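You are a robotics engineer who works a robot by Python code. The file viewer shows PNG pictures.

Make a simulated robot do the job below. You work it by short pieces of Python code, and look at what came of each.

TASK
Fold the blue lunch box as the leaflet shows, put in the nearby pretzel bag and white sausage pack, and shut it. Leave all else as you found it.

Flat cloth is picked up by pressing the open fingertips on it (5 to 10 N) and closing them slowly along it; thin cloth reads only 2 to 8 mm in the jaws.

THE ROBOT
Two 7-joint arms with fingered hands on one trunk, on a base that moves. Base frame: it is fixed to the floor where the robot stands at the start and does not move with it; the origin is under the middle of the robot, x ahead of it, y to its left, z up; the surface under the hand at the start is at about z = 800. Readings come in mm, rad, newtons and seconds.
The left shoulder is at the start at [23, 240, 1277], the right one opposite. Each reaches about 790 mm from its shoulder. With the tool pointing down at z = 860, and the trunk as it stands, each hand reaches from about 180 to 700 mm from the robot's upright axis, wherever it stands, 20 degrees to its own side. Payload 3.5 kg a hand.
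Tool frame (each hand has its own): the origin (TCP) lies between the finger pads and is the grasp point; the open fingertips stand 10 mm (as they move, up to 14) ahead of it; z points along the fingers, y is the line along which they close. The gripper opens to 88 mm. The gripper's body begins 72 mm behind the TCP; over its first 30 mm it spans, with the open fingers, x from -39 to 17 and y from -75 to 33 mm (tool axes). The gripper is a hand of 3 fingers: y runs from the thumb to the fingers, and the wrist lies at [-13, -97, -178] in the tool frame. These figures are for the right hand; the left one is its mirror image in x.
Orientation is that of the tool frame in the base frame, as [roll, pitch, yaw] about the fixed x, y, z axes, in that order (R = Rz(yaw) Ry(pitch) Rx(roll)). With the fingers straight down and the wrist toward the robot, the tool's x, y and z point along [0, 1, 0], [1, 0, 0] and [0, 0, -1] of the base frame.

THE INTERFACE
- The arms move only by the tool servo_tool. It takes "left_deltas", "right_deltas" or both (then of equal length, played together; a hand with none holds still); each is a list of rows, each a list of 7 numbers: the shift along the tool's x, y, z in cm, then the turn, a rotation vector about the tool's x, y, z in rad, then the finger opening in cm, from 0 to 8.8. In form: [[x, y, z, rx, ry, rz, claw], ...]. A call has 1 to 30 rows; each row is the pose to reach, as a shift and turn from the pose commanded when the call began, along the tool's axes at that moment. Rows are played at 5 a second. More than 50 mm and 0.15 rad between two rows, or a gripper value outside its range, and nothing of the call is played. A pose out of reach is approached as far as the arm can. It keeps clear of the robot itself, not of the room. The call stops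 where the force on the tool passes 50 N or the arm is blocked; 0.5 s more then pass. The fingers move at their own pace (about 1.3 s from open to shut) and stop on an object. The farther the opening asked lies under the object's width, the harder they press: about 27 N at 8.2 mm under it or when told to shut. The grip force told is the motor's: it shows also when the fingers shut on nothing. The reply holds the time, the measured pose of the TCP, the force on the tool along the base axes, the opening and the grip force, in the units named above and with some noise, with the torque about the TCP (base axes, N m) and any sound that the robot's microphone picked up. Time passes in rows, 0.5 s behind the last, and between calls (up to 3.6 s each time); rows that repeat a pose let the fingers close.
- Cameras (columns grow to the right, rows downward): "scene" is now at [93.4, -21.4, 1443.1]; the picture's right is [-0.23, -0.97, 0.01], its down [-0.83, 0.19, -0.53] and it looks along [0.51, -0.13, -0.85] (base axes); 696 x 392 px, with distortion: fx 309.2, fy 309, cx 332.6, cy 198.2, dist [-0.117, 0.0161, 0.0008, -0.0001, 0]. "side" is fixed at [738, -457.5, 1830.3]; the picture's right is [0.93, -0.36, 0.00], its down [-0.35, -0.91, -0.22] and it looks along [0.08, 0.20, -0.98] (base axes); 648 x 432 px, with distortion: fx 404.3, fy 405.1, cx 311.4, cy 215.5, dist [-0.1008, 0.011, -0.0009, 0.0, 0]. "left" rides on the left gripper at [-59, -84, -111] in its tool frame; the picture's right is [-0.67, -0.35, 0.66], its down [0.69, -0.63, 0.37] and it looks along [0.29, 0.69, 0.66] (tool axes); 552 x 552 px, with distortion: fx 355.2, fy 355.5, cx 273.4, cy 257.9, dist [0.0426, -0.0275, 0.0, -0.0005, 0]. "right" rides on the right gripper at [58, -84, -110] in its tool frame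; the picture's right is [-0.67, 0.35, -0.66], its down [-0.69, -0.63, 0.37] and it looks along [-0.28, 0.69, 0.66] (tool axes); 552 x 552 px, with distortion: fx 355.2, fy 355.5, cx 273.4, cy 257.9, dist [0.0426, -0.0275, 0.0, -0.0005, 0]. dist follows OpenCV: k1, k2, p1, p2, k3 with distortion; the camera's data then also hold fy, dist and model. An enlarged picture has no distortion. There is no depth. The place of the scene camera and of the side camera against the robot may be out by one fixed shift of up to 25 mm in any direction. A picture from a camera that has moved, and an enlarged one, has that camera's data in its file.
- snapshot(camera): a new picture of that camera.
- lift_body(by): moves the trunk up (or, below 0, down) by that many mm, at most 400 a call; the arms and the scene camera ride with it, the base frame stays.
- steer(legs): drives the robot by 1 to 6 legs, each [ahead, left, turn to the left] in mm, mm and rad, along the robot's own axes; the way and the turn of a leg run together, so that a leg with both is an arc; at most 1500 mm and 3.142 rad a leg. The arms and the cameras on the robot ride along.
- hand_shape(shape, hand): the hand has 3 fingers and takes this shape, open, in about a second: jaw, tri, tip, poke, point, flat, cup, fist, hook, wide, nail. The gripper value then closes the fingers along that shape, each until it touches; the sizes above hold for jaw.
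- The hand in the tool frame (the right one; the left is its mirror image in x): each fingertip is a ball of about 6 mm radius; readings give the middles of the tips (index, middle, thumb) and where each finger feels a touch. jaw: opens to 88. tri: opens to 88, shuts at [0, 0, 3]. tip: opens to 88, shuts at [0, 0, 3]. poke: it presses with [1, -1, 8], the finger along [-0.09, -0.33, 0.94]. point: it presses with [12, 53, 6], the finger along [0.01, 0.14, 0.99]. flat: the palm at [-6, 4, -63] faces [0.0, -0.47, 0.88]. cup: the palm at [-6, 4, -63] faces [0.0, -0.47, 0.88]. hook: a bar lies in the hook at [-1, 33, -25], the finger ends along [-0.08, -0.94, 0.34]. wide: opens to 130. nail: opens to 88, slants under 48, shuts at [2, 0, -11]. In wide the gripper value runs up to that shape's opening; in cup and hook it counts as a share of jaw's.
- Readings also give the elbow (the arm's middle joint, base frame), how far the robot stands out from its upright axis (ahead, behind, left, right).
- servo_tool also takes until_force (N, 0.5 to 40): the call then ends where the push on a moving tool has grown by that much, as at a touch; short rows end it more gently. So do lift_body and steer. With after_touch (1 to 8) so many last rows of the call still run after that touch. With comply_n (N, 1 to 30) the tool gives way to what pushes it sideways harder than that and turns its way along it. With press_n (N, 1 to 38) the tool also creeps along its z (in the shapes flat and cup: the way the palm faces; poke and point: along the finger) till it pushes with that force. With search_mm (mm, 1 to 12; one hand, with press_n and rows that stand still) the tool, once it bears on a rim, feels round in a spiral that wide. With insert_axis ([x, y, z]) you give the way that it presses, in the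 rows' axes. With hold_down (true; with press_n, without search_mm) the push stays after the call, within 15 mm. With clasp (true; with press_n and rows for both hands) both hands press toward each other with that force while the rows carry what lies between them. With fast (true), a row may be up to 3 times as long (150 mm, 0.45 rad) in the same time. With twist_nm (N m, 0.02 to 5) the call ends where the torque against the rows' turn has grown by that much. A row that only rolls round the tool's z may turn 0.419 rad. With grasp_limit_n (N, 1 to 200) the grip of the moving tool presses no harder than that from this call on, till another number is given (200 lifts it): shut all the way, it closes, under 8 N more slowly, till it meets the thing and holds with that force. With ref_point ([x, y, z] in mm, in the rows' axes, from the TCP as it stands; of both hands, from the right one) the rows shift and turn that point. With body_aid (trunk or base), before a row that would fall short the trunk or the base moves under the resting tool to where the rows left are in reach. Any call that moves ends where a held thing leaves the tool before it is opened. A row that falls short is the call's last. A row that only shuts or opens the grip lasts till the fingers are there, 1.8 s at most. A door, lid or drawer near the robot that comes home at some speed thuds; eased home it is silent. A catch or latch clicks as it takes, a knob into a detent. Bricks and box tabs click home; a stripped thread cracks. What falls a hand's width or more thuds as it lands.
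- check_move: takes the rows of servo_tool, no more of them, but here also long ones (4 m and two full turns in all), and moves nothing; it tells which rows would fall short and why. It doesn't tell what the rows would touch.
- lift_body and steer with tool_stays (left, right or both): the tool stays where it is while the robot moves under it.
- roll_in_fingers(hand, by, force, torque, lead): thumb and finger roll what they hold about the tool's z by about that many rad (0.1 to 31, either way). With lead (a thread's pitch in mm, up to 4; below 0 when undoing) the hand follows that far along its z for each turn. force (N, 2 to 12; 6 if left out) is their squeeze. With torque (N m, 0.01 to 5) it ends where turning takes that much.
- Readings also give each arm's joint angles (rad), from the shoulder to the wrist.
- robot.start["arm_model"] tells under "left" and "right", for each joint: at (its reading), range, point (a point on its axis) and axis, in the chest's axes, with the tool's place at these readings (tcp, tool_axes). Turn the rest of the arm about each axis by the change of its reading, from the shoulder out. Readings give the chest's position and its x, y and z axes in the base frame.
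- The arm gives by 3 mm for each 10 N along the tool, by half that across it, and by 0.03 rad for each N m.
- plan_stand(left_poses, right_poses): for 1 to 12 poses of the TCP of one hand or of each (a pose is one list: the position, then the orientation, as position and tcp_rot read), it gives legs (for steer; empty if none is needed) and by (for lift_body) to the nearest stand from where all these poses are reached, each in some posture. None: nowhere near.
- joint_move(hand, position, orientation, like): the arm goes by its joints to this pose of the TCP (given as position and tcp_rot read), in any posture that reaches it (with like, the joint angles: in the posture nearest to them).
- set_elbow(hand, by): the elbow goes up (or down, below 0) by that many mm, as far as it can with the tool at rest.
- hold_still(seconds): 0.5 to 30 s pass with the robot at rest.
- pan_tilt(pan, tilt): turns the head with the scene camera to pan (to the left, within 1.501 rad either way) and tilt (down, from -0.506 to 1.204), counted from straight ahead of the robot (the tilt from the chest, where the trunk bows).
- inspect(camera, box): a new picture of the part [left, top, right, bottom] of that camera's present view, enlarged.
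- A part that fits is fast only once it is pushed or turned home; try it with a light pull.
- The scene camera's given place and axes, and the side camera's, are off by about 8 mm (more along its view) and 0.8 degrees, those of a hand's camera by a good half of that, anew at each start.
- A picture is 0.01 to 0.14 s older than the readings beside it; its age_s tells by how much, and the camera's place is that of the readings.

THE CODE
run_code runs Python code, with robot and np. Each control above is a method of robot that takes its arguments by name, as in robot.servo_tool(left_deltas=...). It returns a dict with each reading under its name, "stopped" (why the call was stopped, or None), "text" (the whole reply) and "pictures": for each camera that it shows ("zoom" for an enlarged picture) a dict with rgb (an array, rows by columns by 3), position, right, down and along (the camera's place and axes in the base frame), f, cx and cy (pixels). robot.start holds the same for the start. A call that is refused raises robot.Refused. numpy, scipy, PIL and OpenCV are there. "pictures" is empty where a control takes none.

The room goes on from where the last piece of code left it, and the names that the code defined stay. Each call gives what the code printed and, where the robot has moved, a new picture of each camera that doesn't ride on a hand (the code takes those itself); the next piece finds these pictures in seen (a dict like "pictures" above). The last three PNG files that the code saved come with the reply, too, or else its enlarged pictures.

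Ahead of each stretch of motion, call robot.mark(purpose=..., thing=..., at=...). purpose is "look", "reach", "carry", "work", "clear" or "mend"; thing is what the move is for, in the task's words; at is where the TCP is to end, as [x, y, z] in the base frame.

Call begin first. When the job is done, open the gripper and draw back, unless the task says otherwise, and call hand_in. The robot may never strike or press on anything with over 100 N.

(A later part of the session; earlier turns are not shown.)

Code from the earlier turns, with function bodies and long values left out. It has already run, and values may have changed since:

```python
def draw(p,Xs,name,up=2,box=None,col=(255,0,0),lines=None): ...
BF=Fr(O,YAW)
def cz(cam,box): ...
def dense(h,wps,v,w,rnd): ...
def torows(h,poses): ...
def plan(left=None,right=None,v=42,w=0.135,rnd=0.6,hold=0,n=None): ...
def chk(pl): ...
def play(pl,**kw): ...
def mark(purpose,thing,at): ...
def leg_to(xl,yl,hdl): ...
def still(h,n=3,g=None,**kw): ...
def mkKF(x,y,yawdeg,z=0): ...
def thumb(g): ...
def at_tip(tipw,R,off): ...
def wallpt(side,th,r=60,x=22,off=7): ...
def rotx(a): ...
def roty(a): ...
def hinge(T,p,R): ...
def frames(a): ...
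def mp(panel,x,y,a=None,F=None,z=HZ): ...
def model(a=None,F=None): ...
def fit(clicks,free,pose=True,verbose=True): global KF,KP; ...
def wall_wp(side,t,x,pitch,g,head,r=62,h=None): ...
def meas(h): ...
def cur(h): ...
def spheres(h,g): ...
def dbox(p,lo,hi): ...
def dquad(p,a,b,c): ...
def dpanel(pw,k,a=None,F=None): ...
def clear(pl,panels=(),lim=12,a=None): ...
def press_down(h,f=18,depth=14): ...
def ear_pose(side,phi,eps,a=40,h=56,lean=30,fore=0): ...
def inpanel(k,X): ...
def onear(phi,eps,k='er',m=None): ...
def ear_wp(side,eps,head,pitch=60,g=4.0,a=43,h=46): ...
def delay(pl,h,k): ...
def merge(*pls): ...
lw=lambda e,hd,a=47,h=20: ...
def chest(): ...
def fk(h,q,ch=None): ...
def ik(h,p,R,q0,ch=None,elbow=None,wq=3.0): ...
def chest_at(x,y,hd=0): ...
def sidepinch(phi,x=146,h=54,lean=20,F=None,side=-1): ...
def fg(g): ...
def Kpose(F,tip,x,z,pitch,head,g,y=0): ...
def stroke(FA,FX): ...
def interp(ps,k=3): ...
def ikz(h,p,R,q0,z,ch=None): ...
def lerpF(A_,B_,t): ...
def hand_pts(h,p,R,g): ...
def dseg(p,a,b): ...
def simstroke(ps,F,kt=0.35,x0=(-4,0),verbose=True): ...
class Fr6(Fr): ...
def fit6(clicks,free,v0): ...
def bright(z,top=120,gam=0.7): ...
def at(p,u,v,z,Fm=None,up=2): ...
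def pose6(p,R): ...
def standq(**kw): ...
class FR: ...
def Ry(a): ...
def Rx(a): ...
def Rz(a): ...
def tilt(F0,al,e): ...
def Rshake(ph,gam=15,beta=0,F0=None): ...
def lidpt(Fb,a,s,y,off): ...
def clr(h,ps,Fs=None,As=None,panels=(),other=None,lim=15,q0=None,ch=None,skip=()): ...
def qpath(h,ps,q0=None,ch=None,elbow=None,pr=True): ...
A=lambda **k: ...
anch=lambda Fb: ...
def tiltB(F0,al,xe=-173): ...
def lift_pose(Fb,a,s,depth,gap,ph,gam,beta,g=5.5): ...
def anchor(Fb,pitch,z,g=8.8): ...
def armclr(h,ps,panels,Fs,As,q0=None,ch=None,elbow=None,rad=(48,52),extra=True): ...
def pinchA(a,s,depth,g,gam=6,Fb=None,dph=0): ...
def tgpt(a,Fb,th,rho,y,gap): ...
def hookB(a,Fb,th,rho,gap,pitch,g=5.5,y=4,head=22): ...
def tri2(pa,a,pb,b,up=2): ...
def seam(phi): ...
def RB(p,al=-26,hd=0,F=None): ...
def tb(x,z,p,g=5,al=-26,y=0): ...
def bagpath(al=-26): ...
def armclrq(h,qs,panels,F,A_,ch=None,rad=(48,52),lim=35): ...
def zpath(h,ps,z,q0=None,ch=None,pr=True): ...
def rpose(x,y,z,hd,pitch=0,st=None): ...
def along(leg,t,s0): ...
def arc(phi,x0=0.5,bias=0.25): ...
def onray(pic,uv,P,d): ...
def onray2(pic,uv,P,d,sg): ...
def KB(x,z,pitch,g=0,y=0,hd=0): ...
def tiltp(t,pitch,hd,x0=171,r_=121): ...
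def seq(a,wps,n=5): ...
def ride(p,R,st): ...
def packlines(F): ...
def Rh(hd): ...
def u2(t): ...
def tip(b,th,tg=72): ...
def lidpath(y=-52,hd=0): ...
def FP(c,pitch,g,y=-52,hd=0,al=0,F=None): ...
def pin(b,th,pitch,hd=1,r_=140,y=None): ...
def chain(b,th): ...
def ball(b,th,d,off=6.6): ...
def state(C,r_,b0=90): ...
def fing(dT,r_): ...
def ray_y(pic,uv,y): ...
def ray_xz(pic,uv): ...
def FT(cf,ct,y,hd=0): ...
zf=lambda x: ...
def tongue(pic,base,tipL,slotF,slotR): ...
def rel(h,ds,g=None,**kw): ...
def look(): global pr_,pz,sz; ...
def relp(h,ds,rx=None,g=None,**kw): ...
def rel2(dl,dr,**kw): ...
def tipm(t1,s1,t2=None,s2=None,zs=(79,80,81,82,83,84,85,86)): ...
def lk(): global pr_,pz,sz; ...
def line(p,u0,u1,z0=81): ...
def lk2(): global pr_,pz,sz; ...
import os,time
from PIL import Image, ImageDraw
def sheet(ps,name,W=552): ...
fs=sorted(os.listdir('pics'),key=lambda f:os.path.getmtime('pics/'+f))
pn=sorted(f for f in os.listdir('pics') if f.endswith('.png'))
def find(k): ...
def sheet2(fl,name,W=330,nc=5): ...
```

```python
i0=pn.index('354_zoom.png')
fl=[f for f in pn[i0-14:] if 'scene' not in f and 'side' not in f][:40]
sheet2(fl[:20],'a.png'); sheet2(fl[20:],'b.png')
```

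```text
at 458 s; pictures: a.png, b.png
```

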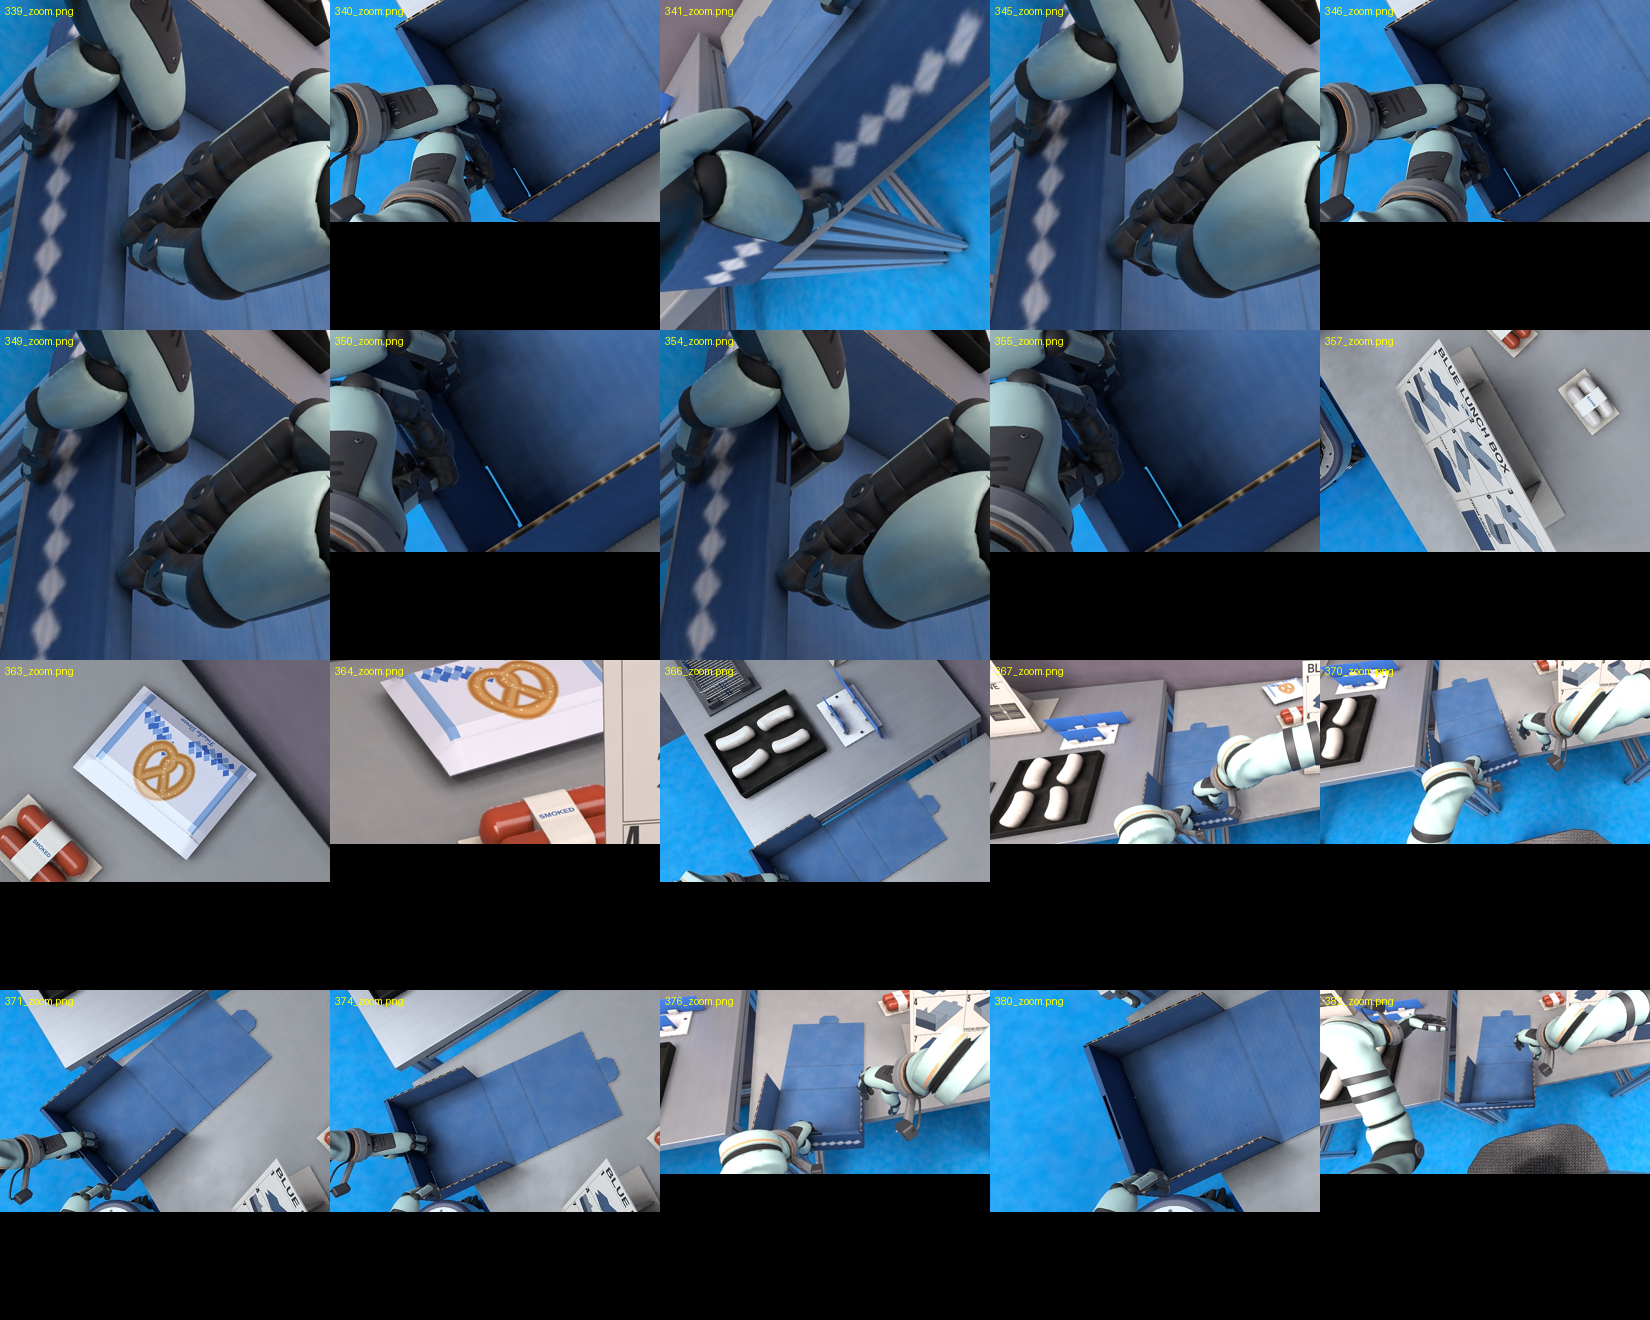

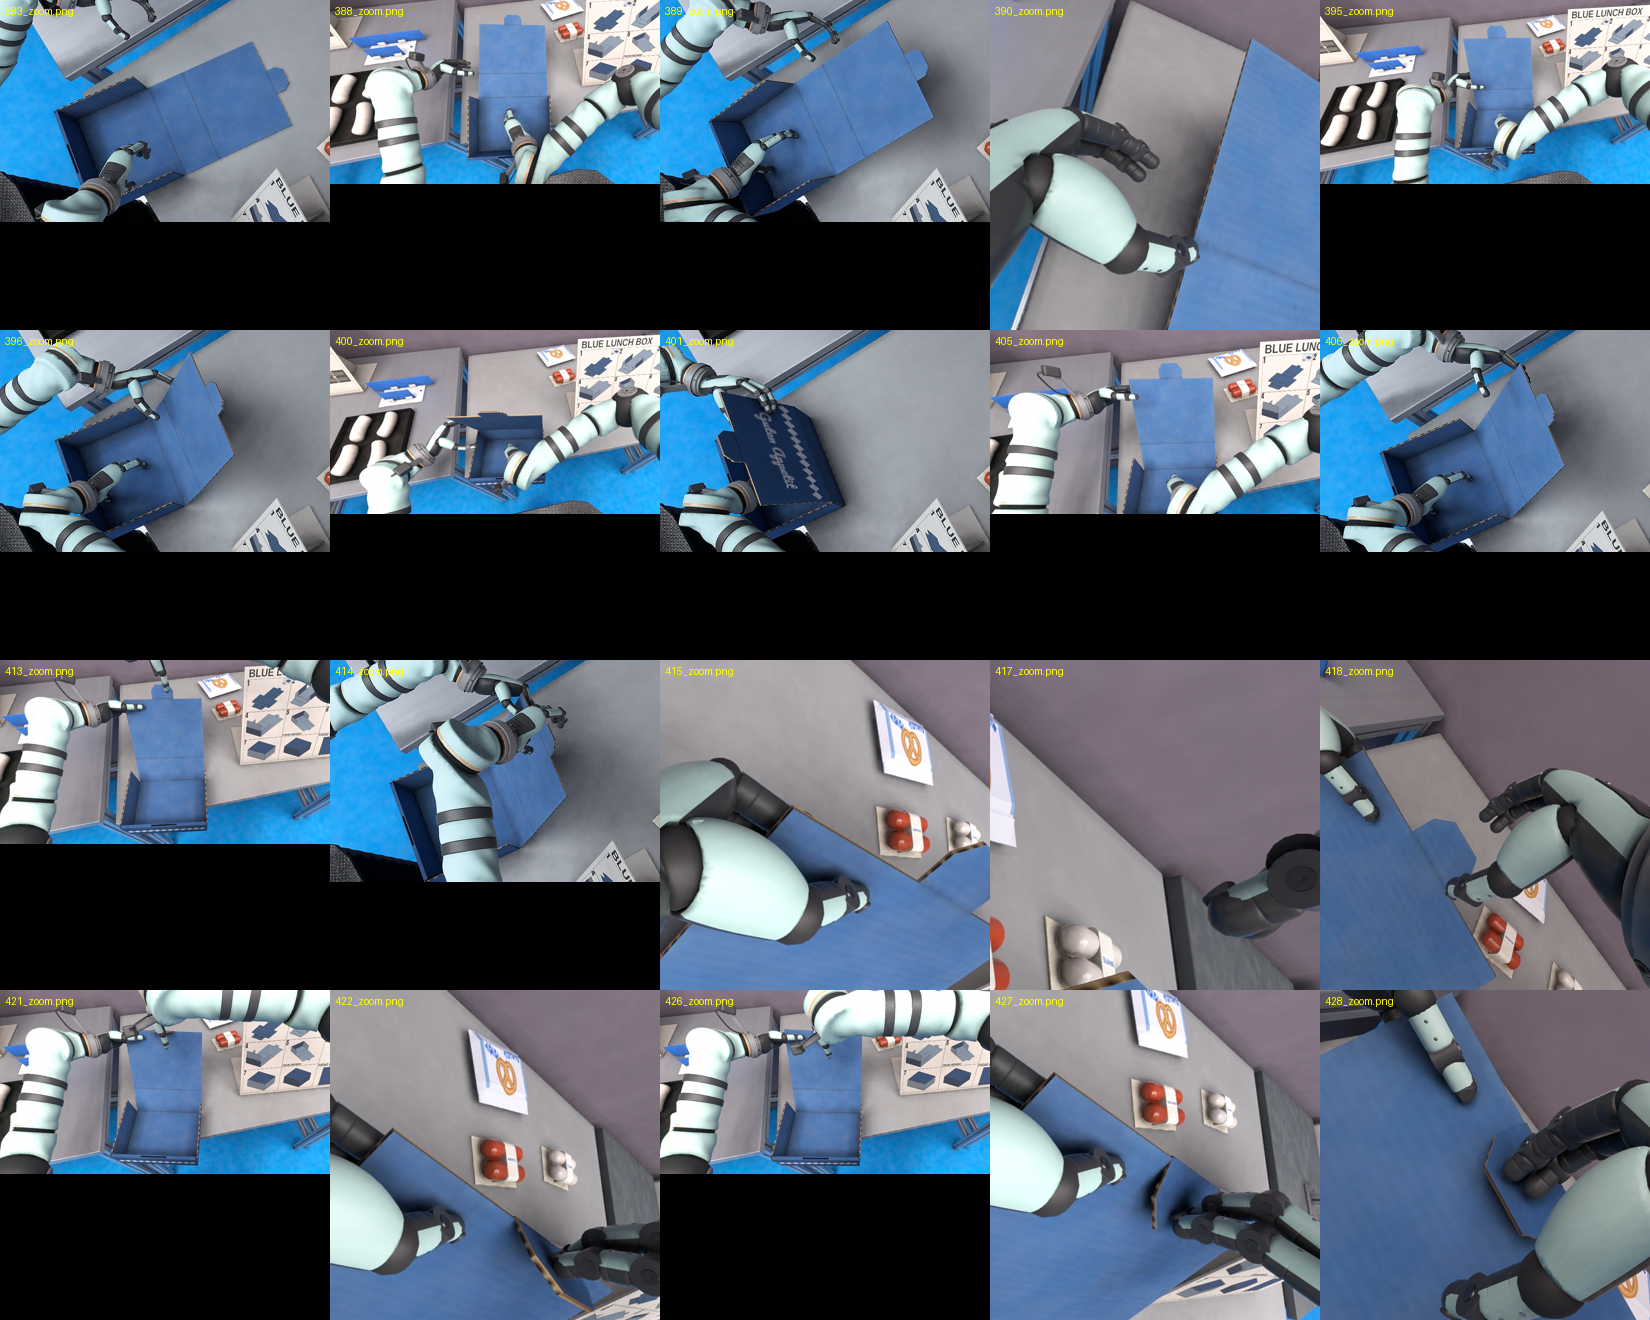

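```python
def crops(L,name,W=550,nc=3,gain=1.8):
    sh=Image.new('RGB',(W*nc,W*((len(L)+nc-1)//nc)))
    for i,(f,b) in enumerate(L):
        im=Image.open('pics/'+f).convert('RGB'); im=im.crop(b) if b else im
        s=W/max(im.size); im=im.resize((int(im.width*s),int(im.height*s)),Image.LANCZOS)
        im=Image.fromarray((255*(np.array(im)/255.)**(1/gain)).astype('uint8'))
        ImageDraw.Draw(im).text((5,5),f,fill=(255,255,0)); sh.paste(im,((i%nc)*W,(i//nc)*W))
    sh.save(name)
crops([('340_zoom.png',(310,290,450,430)),('346_zoom.png',(310,290,450,430)),('350_zoom.png',(250,230,430,410)),('355_zoom.png',(250,230,430,410)),('380_zoom.png',(220,110,360,250)),('374_zoom.png',(100,210,220,330))],'a.png')
fl=[f for f in pn[pn.index('428_zoom.png'):] if 'scene' not in f and 'side' not in f][:60]
sheet2(fl[:30],'b.png',W=275,nc=6); sheet2(fl[30:],'c.png',W=275,nc=6)
```

```text
at 458 s; pictures: a.png, b.png, c.png
```

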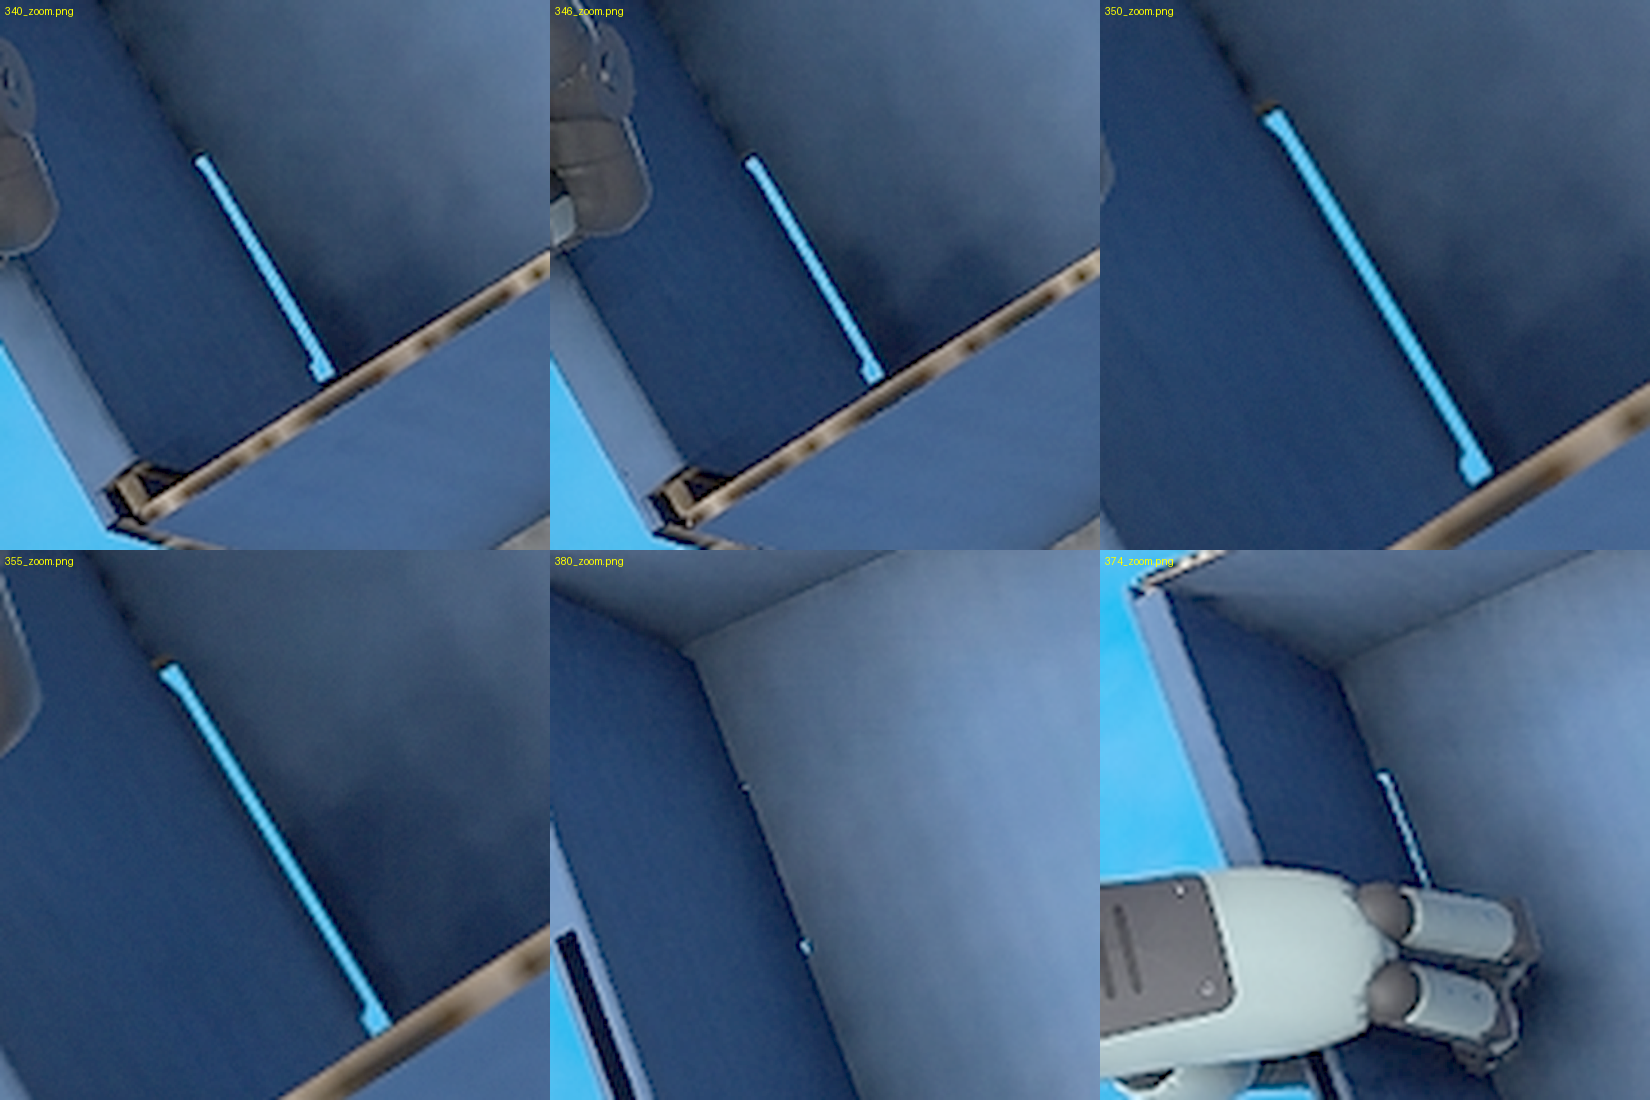

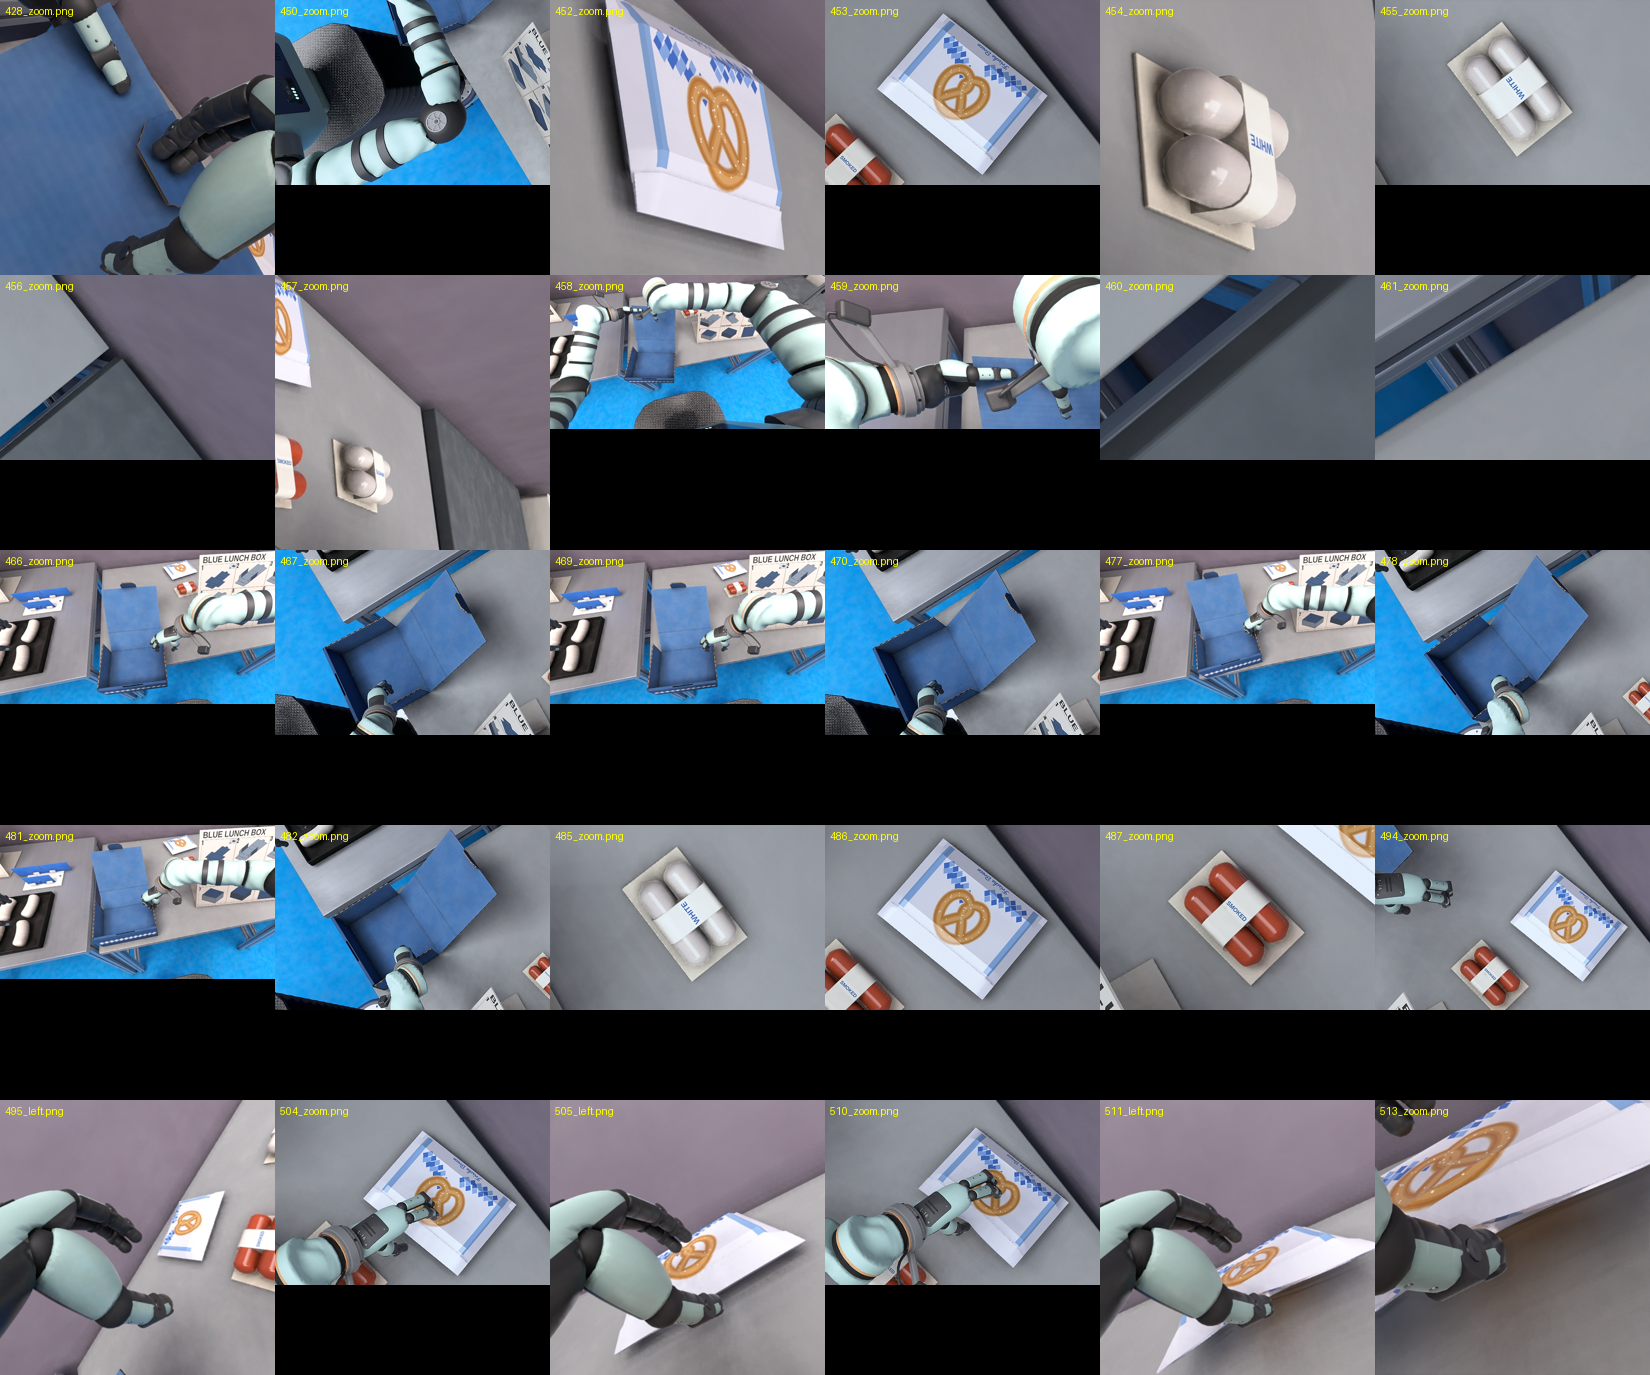

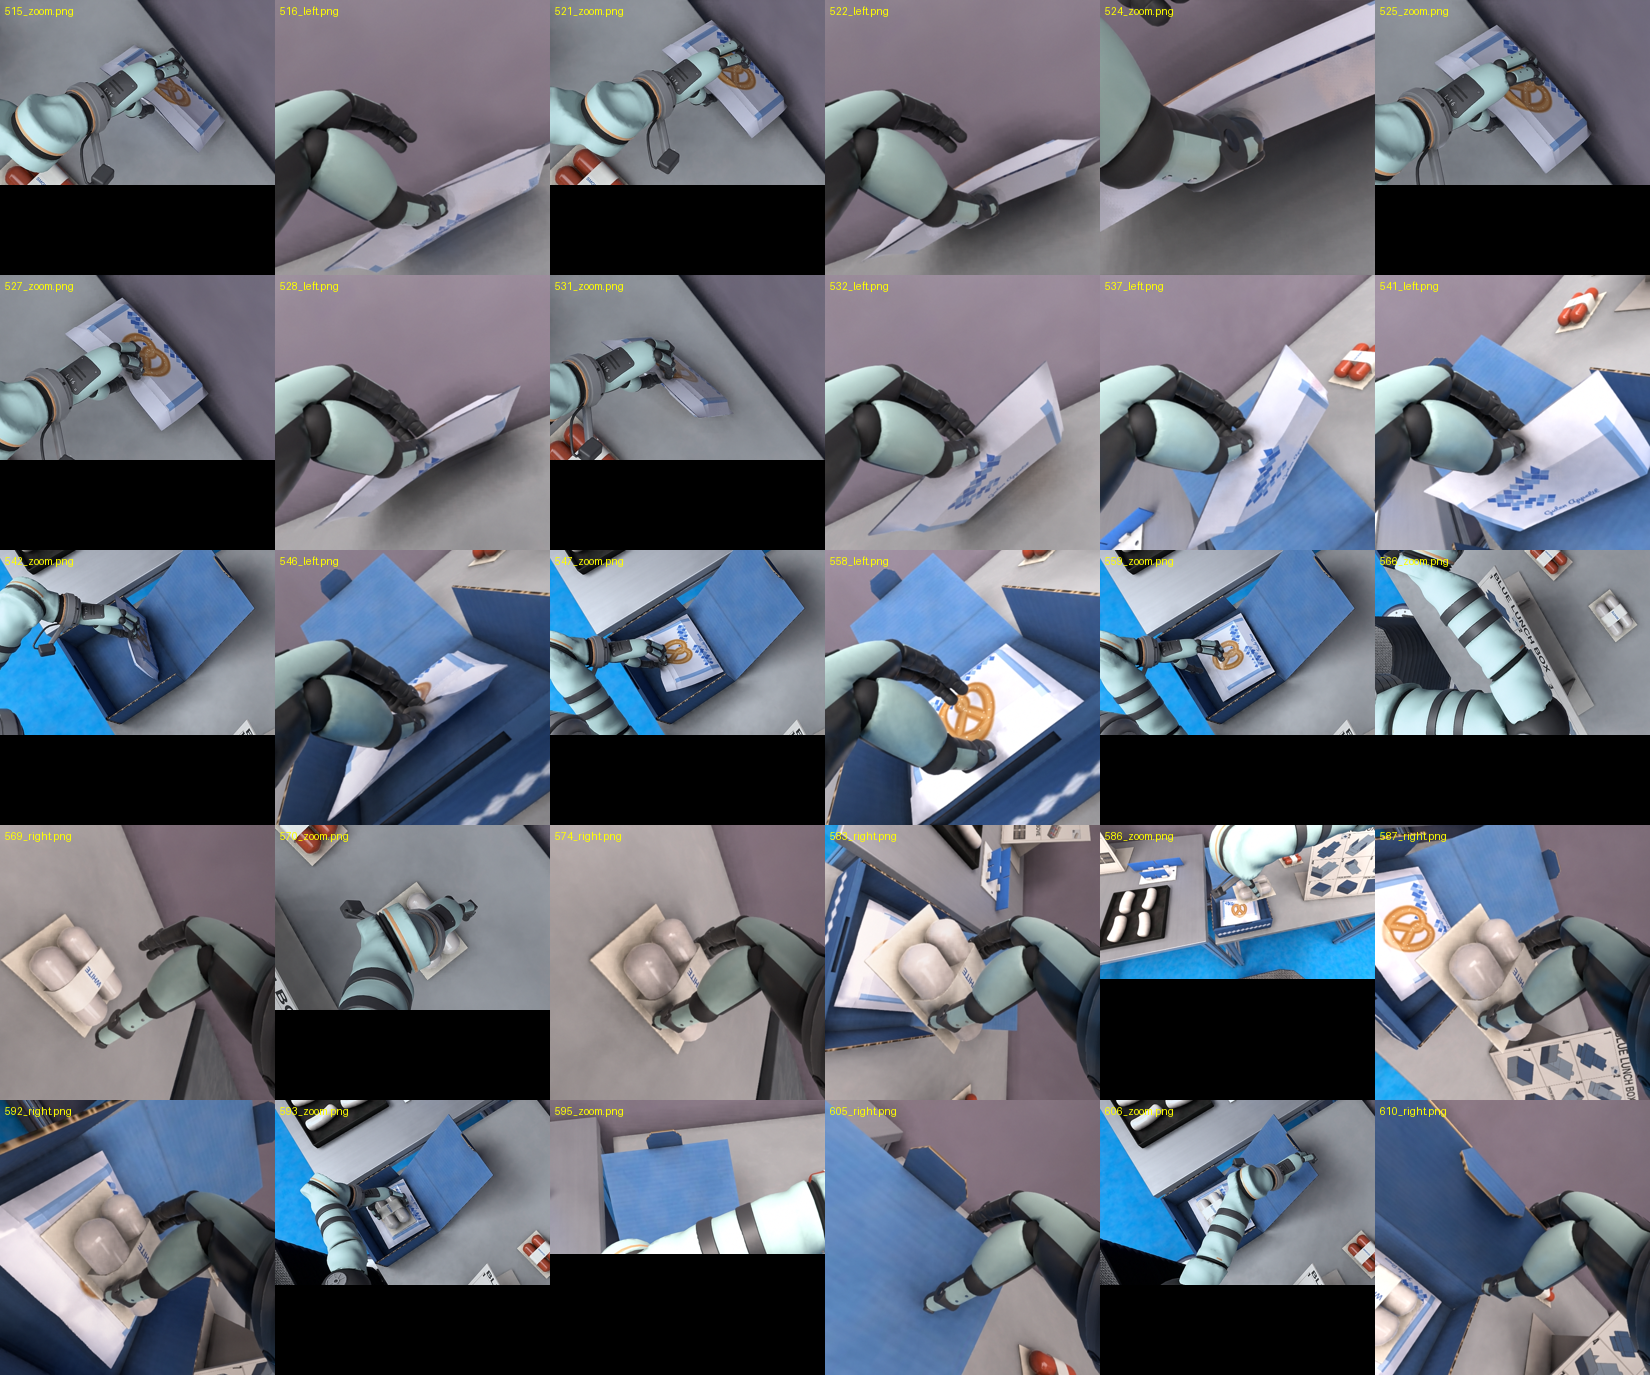

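```python
crops([('383_zoom.png',(90,190,250,350)),('389_zoom.png',(80,210,240,370)),('396_zoom.png',(90,190,250,350)),('467_zoom.png',(110,210,270,370)),('470_zoom.png',(110,210,270,370)),('478_zoom.png',(80,220,240,380))],'a.png',gain=2.2)
crops([('482_zoom.png',(120,230,280,390)),('542_zoom.png',(120,190,320,390)),('547_zoom.png',(170,230,330,390)),('559_zoom.png',(170,230,330,390)),('583_right.png',(0,60,200,400)),('593_zoom.png',(170,230,330,390))],'b.png',gain=2.2)
```

```text
at 458 s; pictures: a.png, b.png
```

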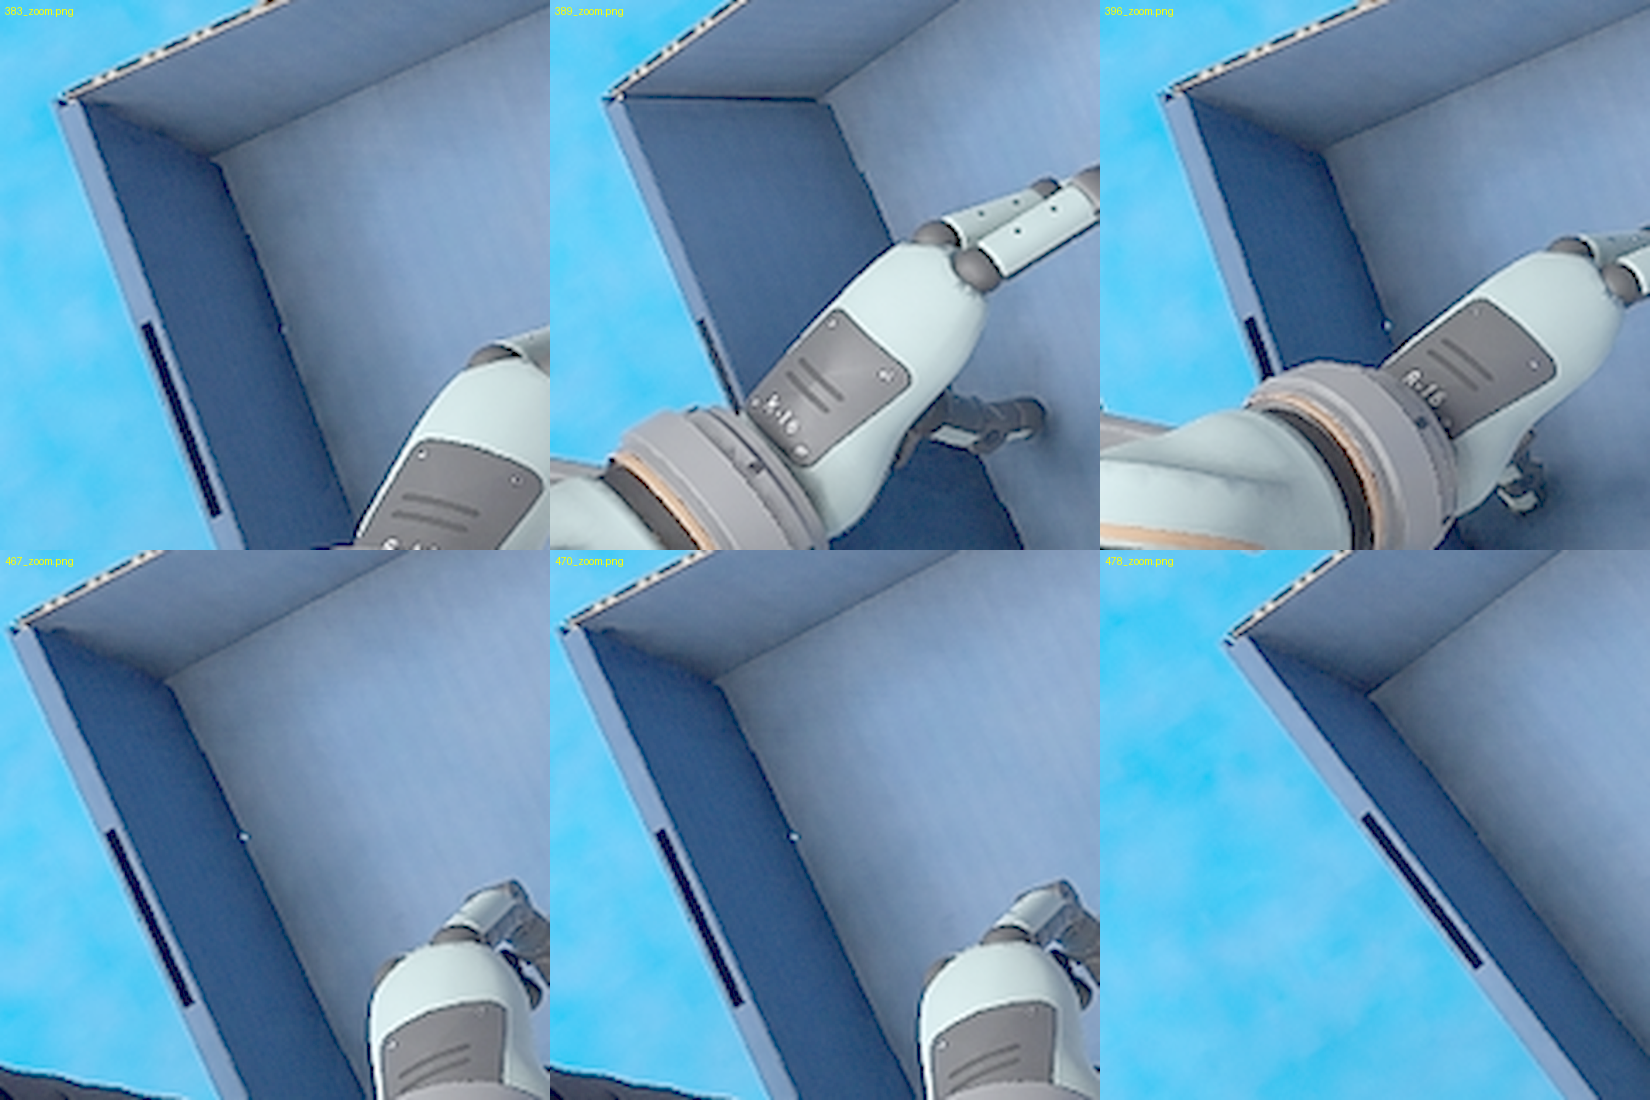

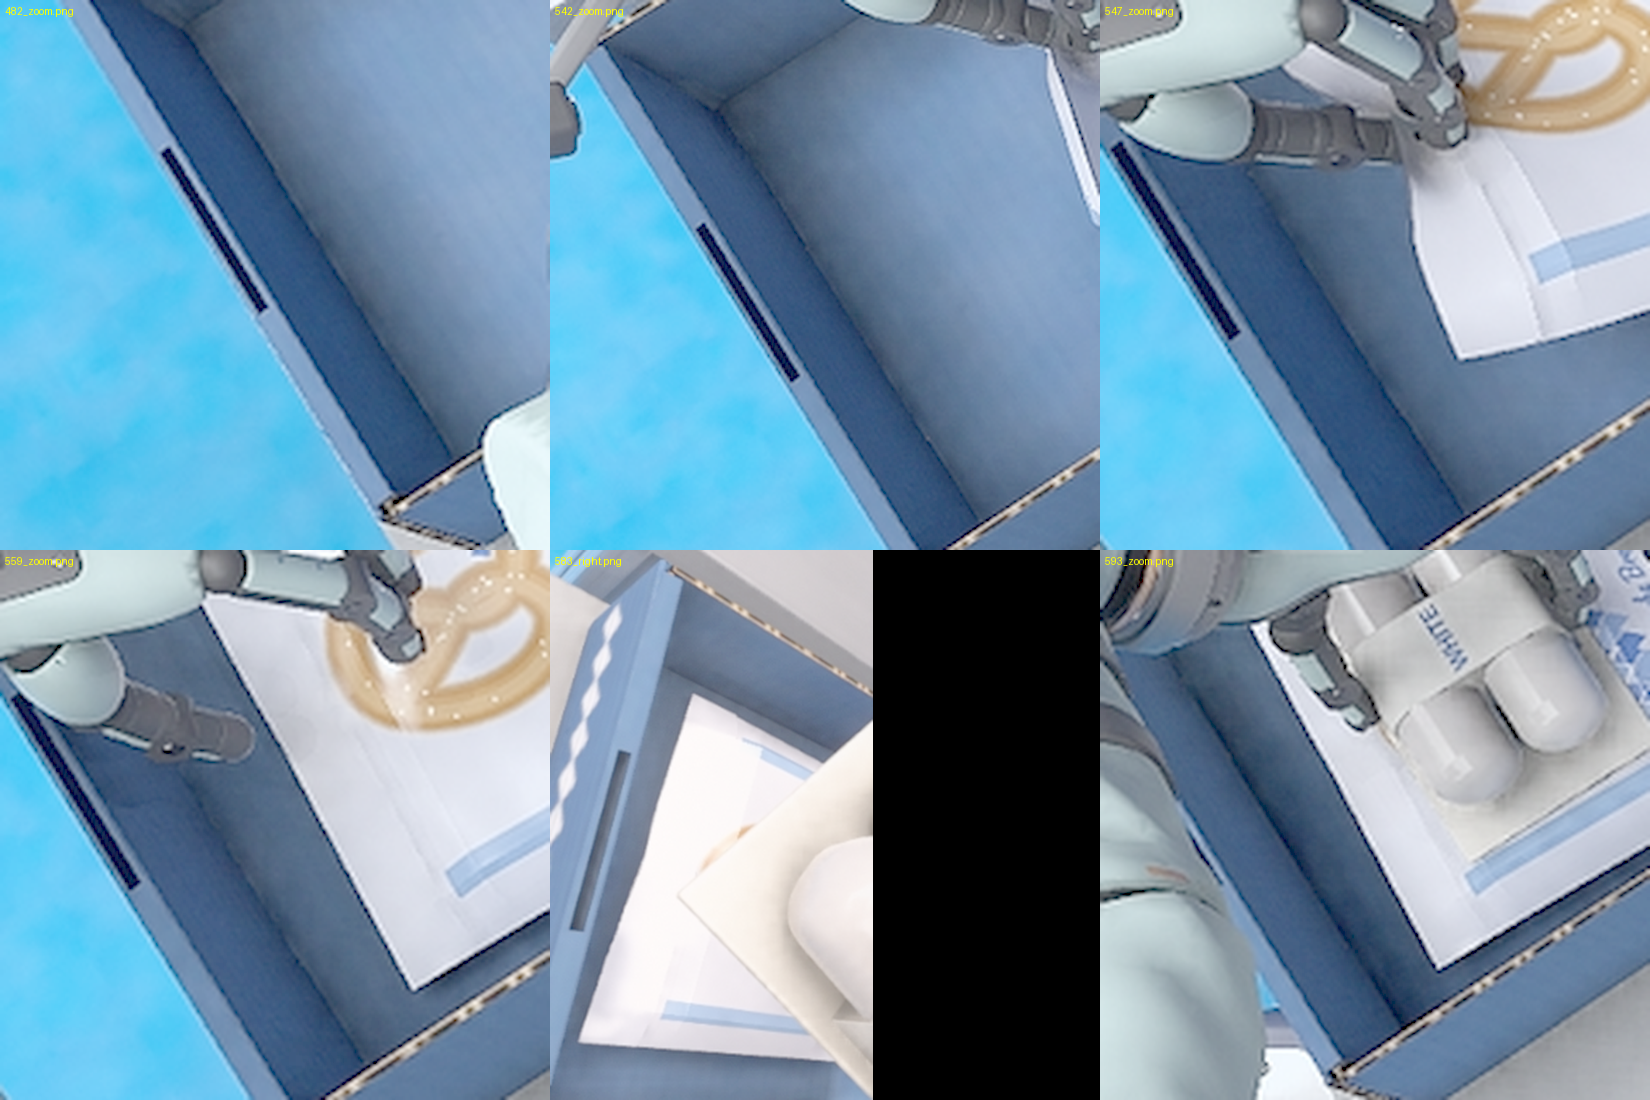

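```python
crops([(f,(150,130,270,290)) for f in('339_zoom.png','345_zoom.png','349_zoom.png','354_zoom.png')]+[('583_right.png',(0,160,120,320)),('558_left.png',(380,330,500,450))],'a.png',gain=2.4)
import json; print(json.load(open('pics/354_zoom.json')))
print([f for f in pn if 330<=int(f[:3])<=362])
```

```text
{'position': [277.3, -167.6, 992.5], 'right': [0.723, 0.1578, 0.6726], 'down': [0.5443, -0.7297, -0.4139], 'along': [0.4255, 0.6653, -0.6135], 'f': 788.0, 'cx': 272.2, 'cy': 282.2, 'age_s': 0.134}
['330_scene.png', '330_side.png', '333_scene.png', '333_side.png', '335_zoom.png', '336_zoom.png', '337_scene.png', '337_side.png', '339_zoom.png', '340_zoom.png', '341_zoom.png', '342_scene.png', '342_side.png', '345_zoom.png', '346_zoom.png', '347_scene.png', '347_side.png', '349_zoom.png', '350_zoom.png', '351_scene.png', '351_side.png', '354_zoom.png', '355_zoom.png', '356_scene.png', '356_side.png', '357_zoom.png']
at 458 s; pictures: a.png
```

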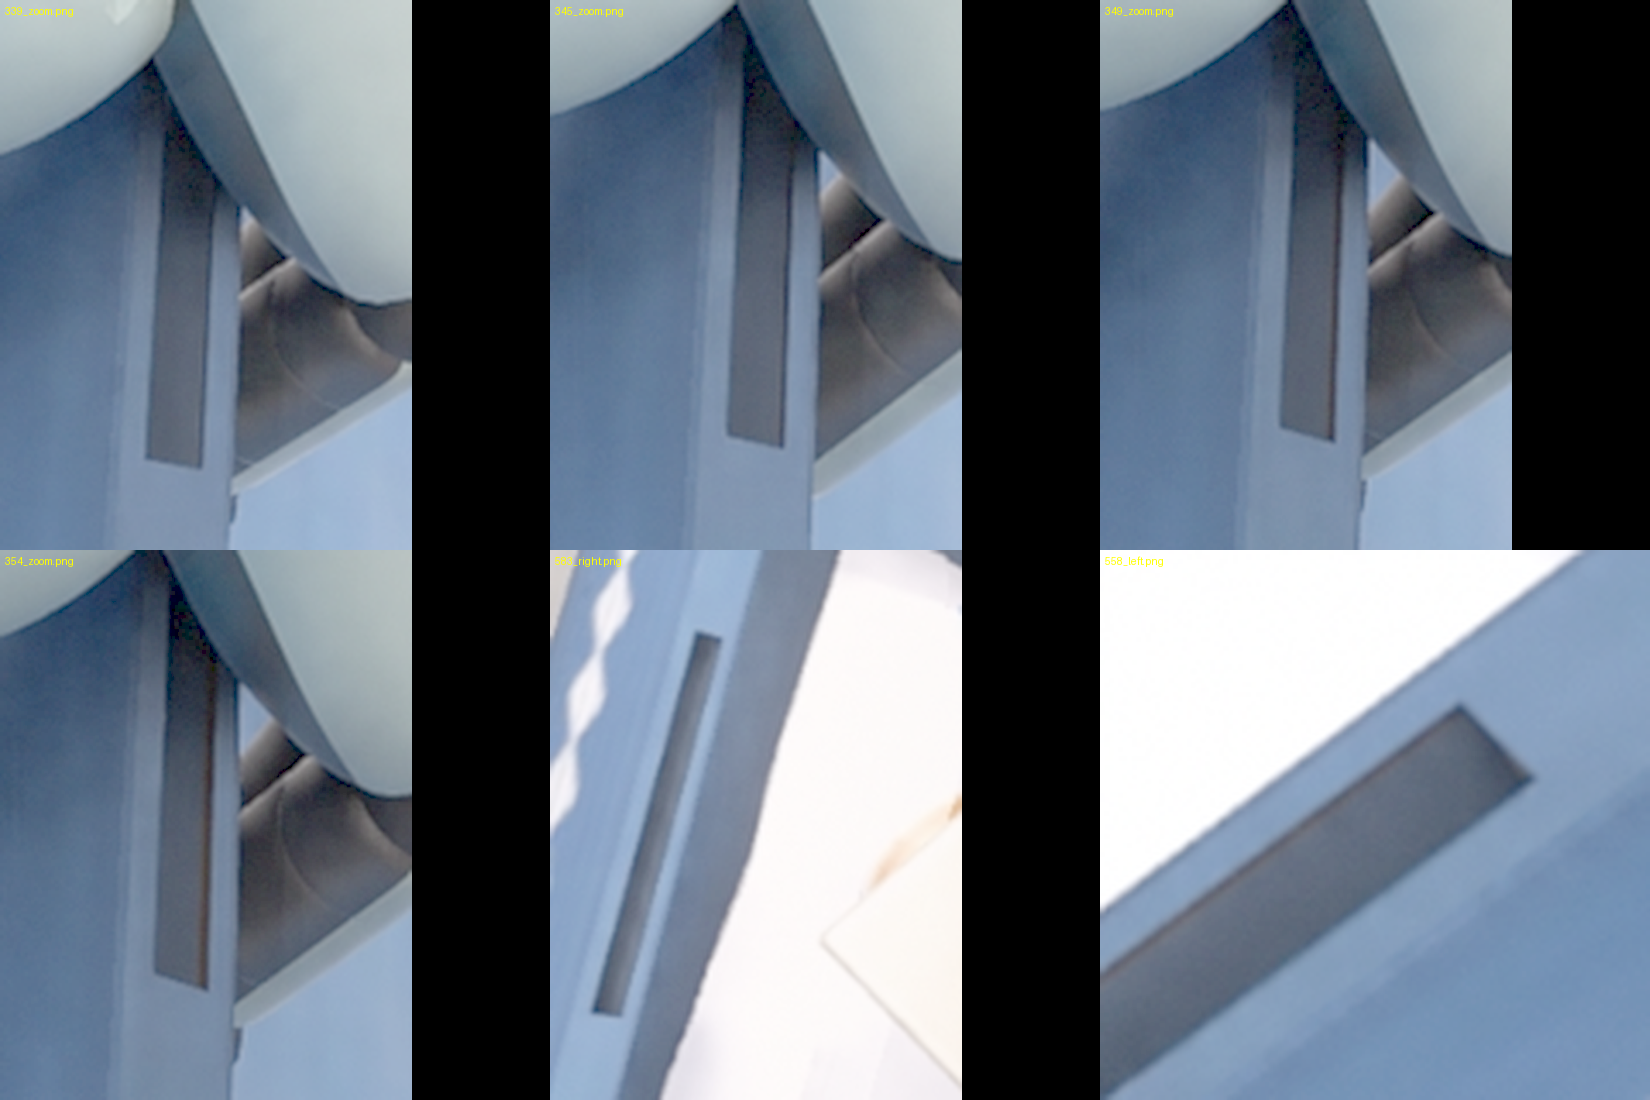

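```python
def tilt(f,box,cell,a,b,c,W=550):
    J=json.load(open('pics/'+f[:-4]+'.json')); s=W/max(box[2]-box[0],box[3]-box[1])
    def ray(p):
        u=box[0]+(p[0]-cell[0]*W)/s-0.5; v=box[1]+(p[1]-cell[1]*W)/s-0.5
        return np.array(J['along'])+np.array(J['right'])*(u-J['cx'])/J['f']+np.array(J['down'])*(v-J['cy'])/J['f']
    o=np.array(J['position']); z=BF.w((0,0,81))[2]
    on=lambda p:o+ray(p)*(z-o[2])/ray(p)[2]
    A=on(a); e=on(c)-A; e/=np.linalg.norm(e); d=ray(b); B=o+d*((A-o)@e)/(d@e)
    print(f,'len %.1f'%np.linalg.norm(B-A),'rise %.2f'%(B-A)[2],'tilt %.1f'%np.degrees(np.arcsin((B-A)[2]/np.linalg.norm(B-A))))
bx=(150,130,270,290)
tilt('339_zoom.png',bx,(0,0),(146,458),(202,468),(164,135))
tilt('345_zoom.png',bx,(1,0),(727,434),(783,448),(744,50))
tilt('349_zoom.png',bx,(2,0),(1280,427),(1334,442),(1296,50))
tilt('354_zoom.png',bx,(0,1),(154,972),(208,991),(168,600))
tilt('583_right.png',(0,160,120,320),(1,1),(592,1013),(621,1016),(696,631))
tilt('558_left.png',(380,330,500,450),(2,1),(1535,778),(1459,703),(1105,1098))
```

```text
339_zoom.png len 3.8 rise 1.53 tilt 23.5
345_zoom.png len 3.8 rise 1.11 tilt 17.1
349_zoom.png len 3.7 rise 0.94 tilt 14.7
354_zoom.png len 3.8 rise 0.54 tilt 8.0
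583_right.png len 4.4 rise 3.29 tilt 48.9
558_left.png len 4.5 rise 0.35 tilt 4.5
at 458 s; pictures: none, as the robot has not moved
```

```python
p3=cz('right',[105,100,135,130]); draw(p3,[],'a.png',2)
p4=cz('right',[385,405,415,435]); draw(p4,[],'b.png',2)
fl=[f for f in pn[pn.index('610_right.png'):] if 'scene' not in f and 'side' not in f]
print(len(fl)); sheet2(fl[:80],'c.png',W=165,nc=10)
```

```text
90
at 458 s; pictures: a.png, b.png, c.png
```

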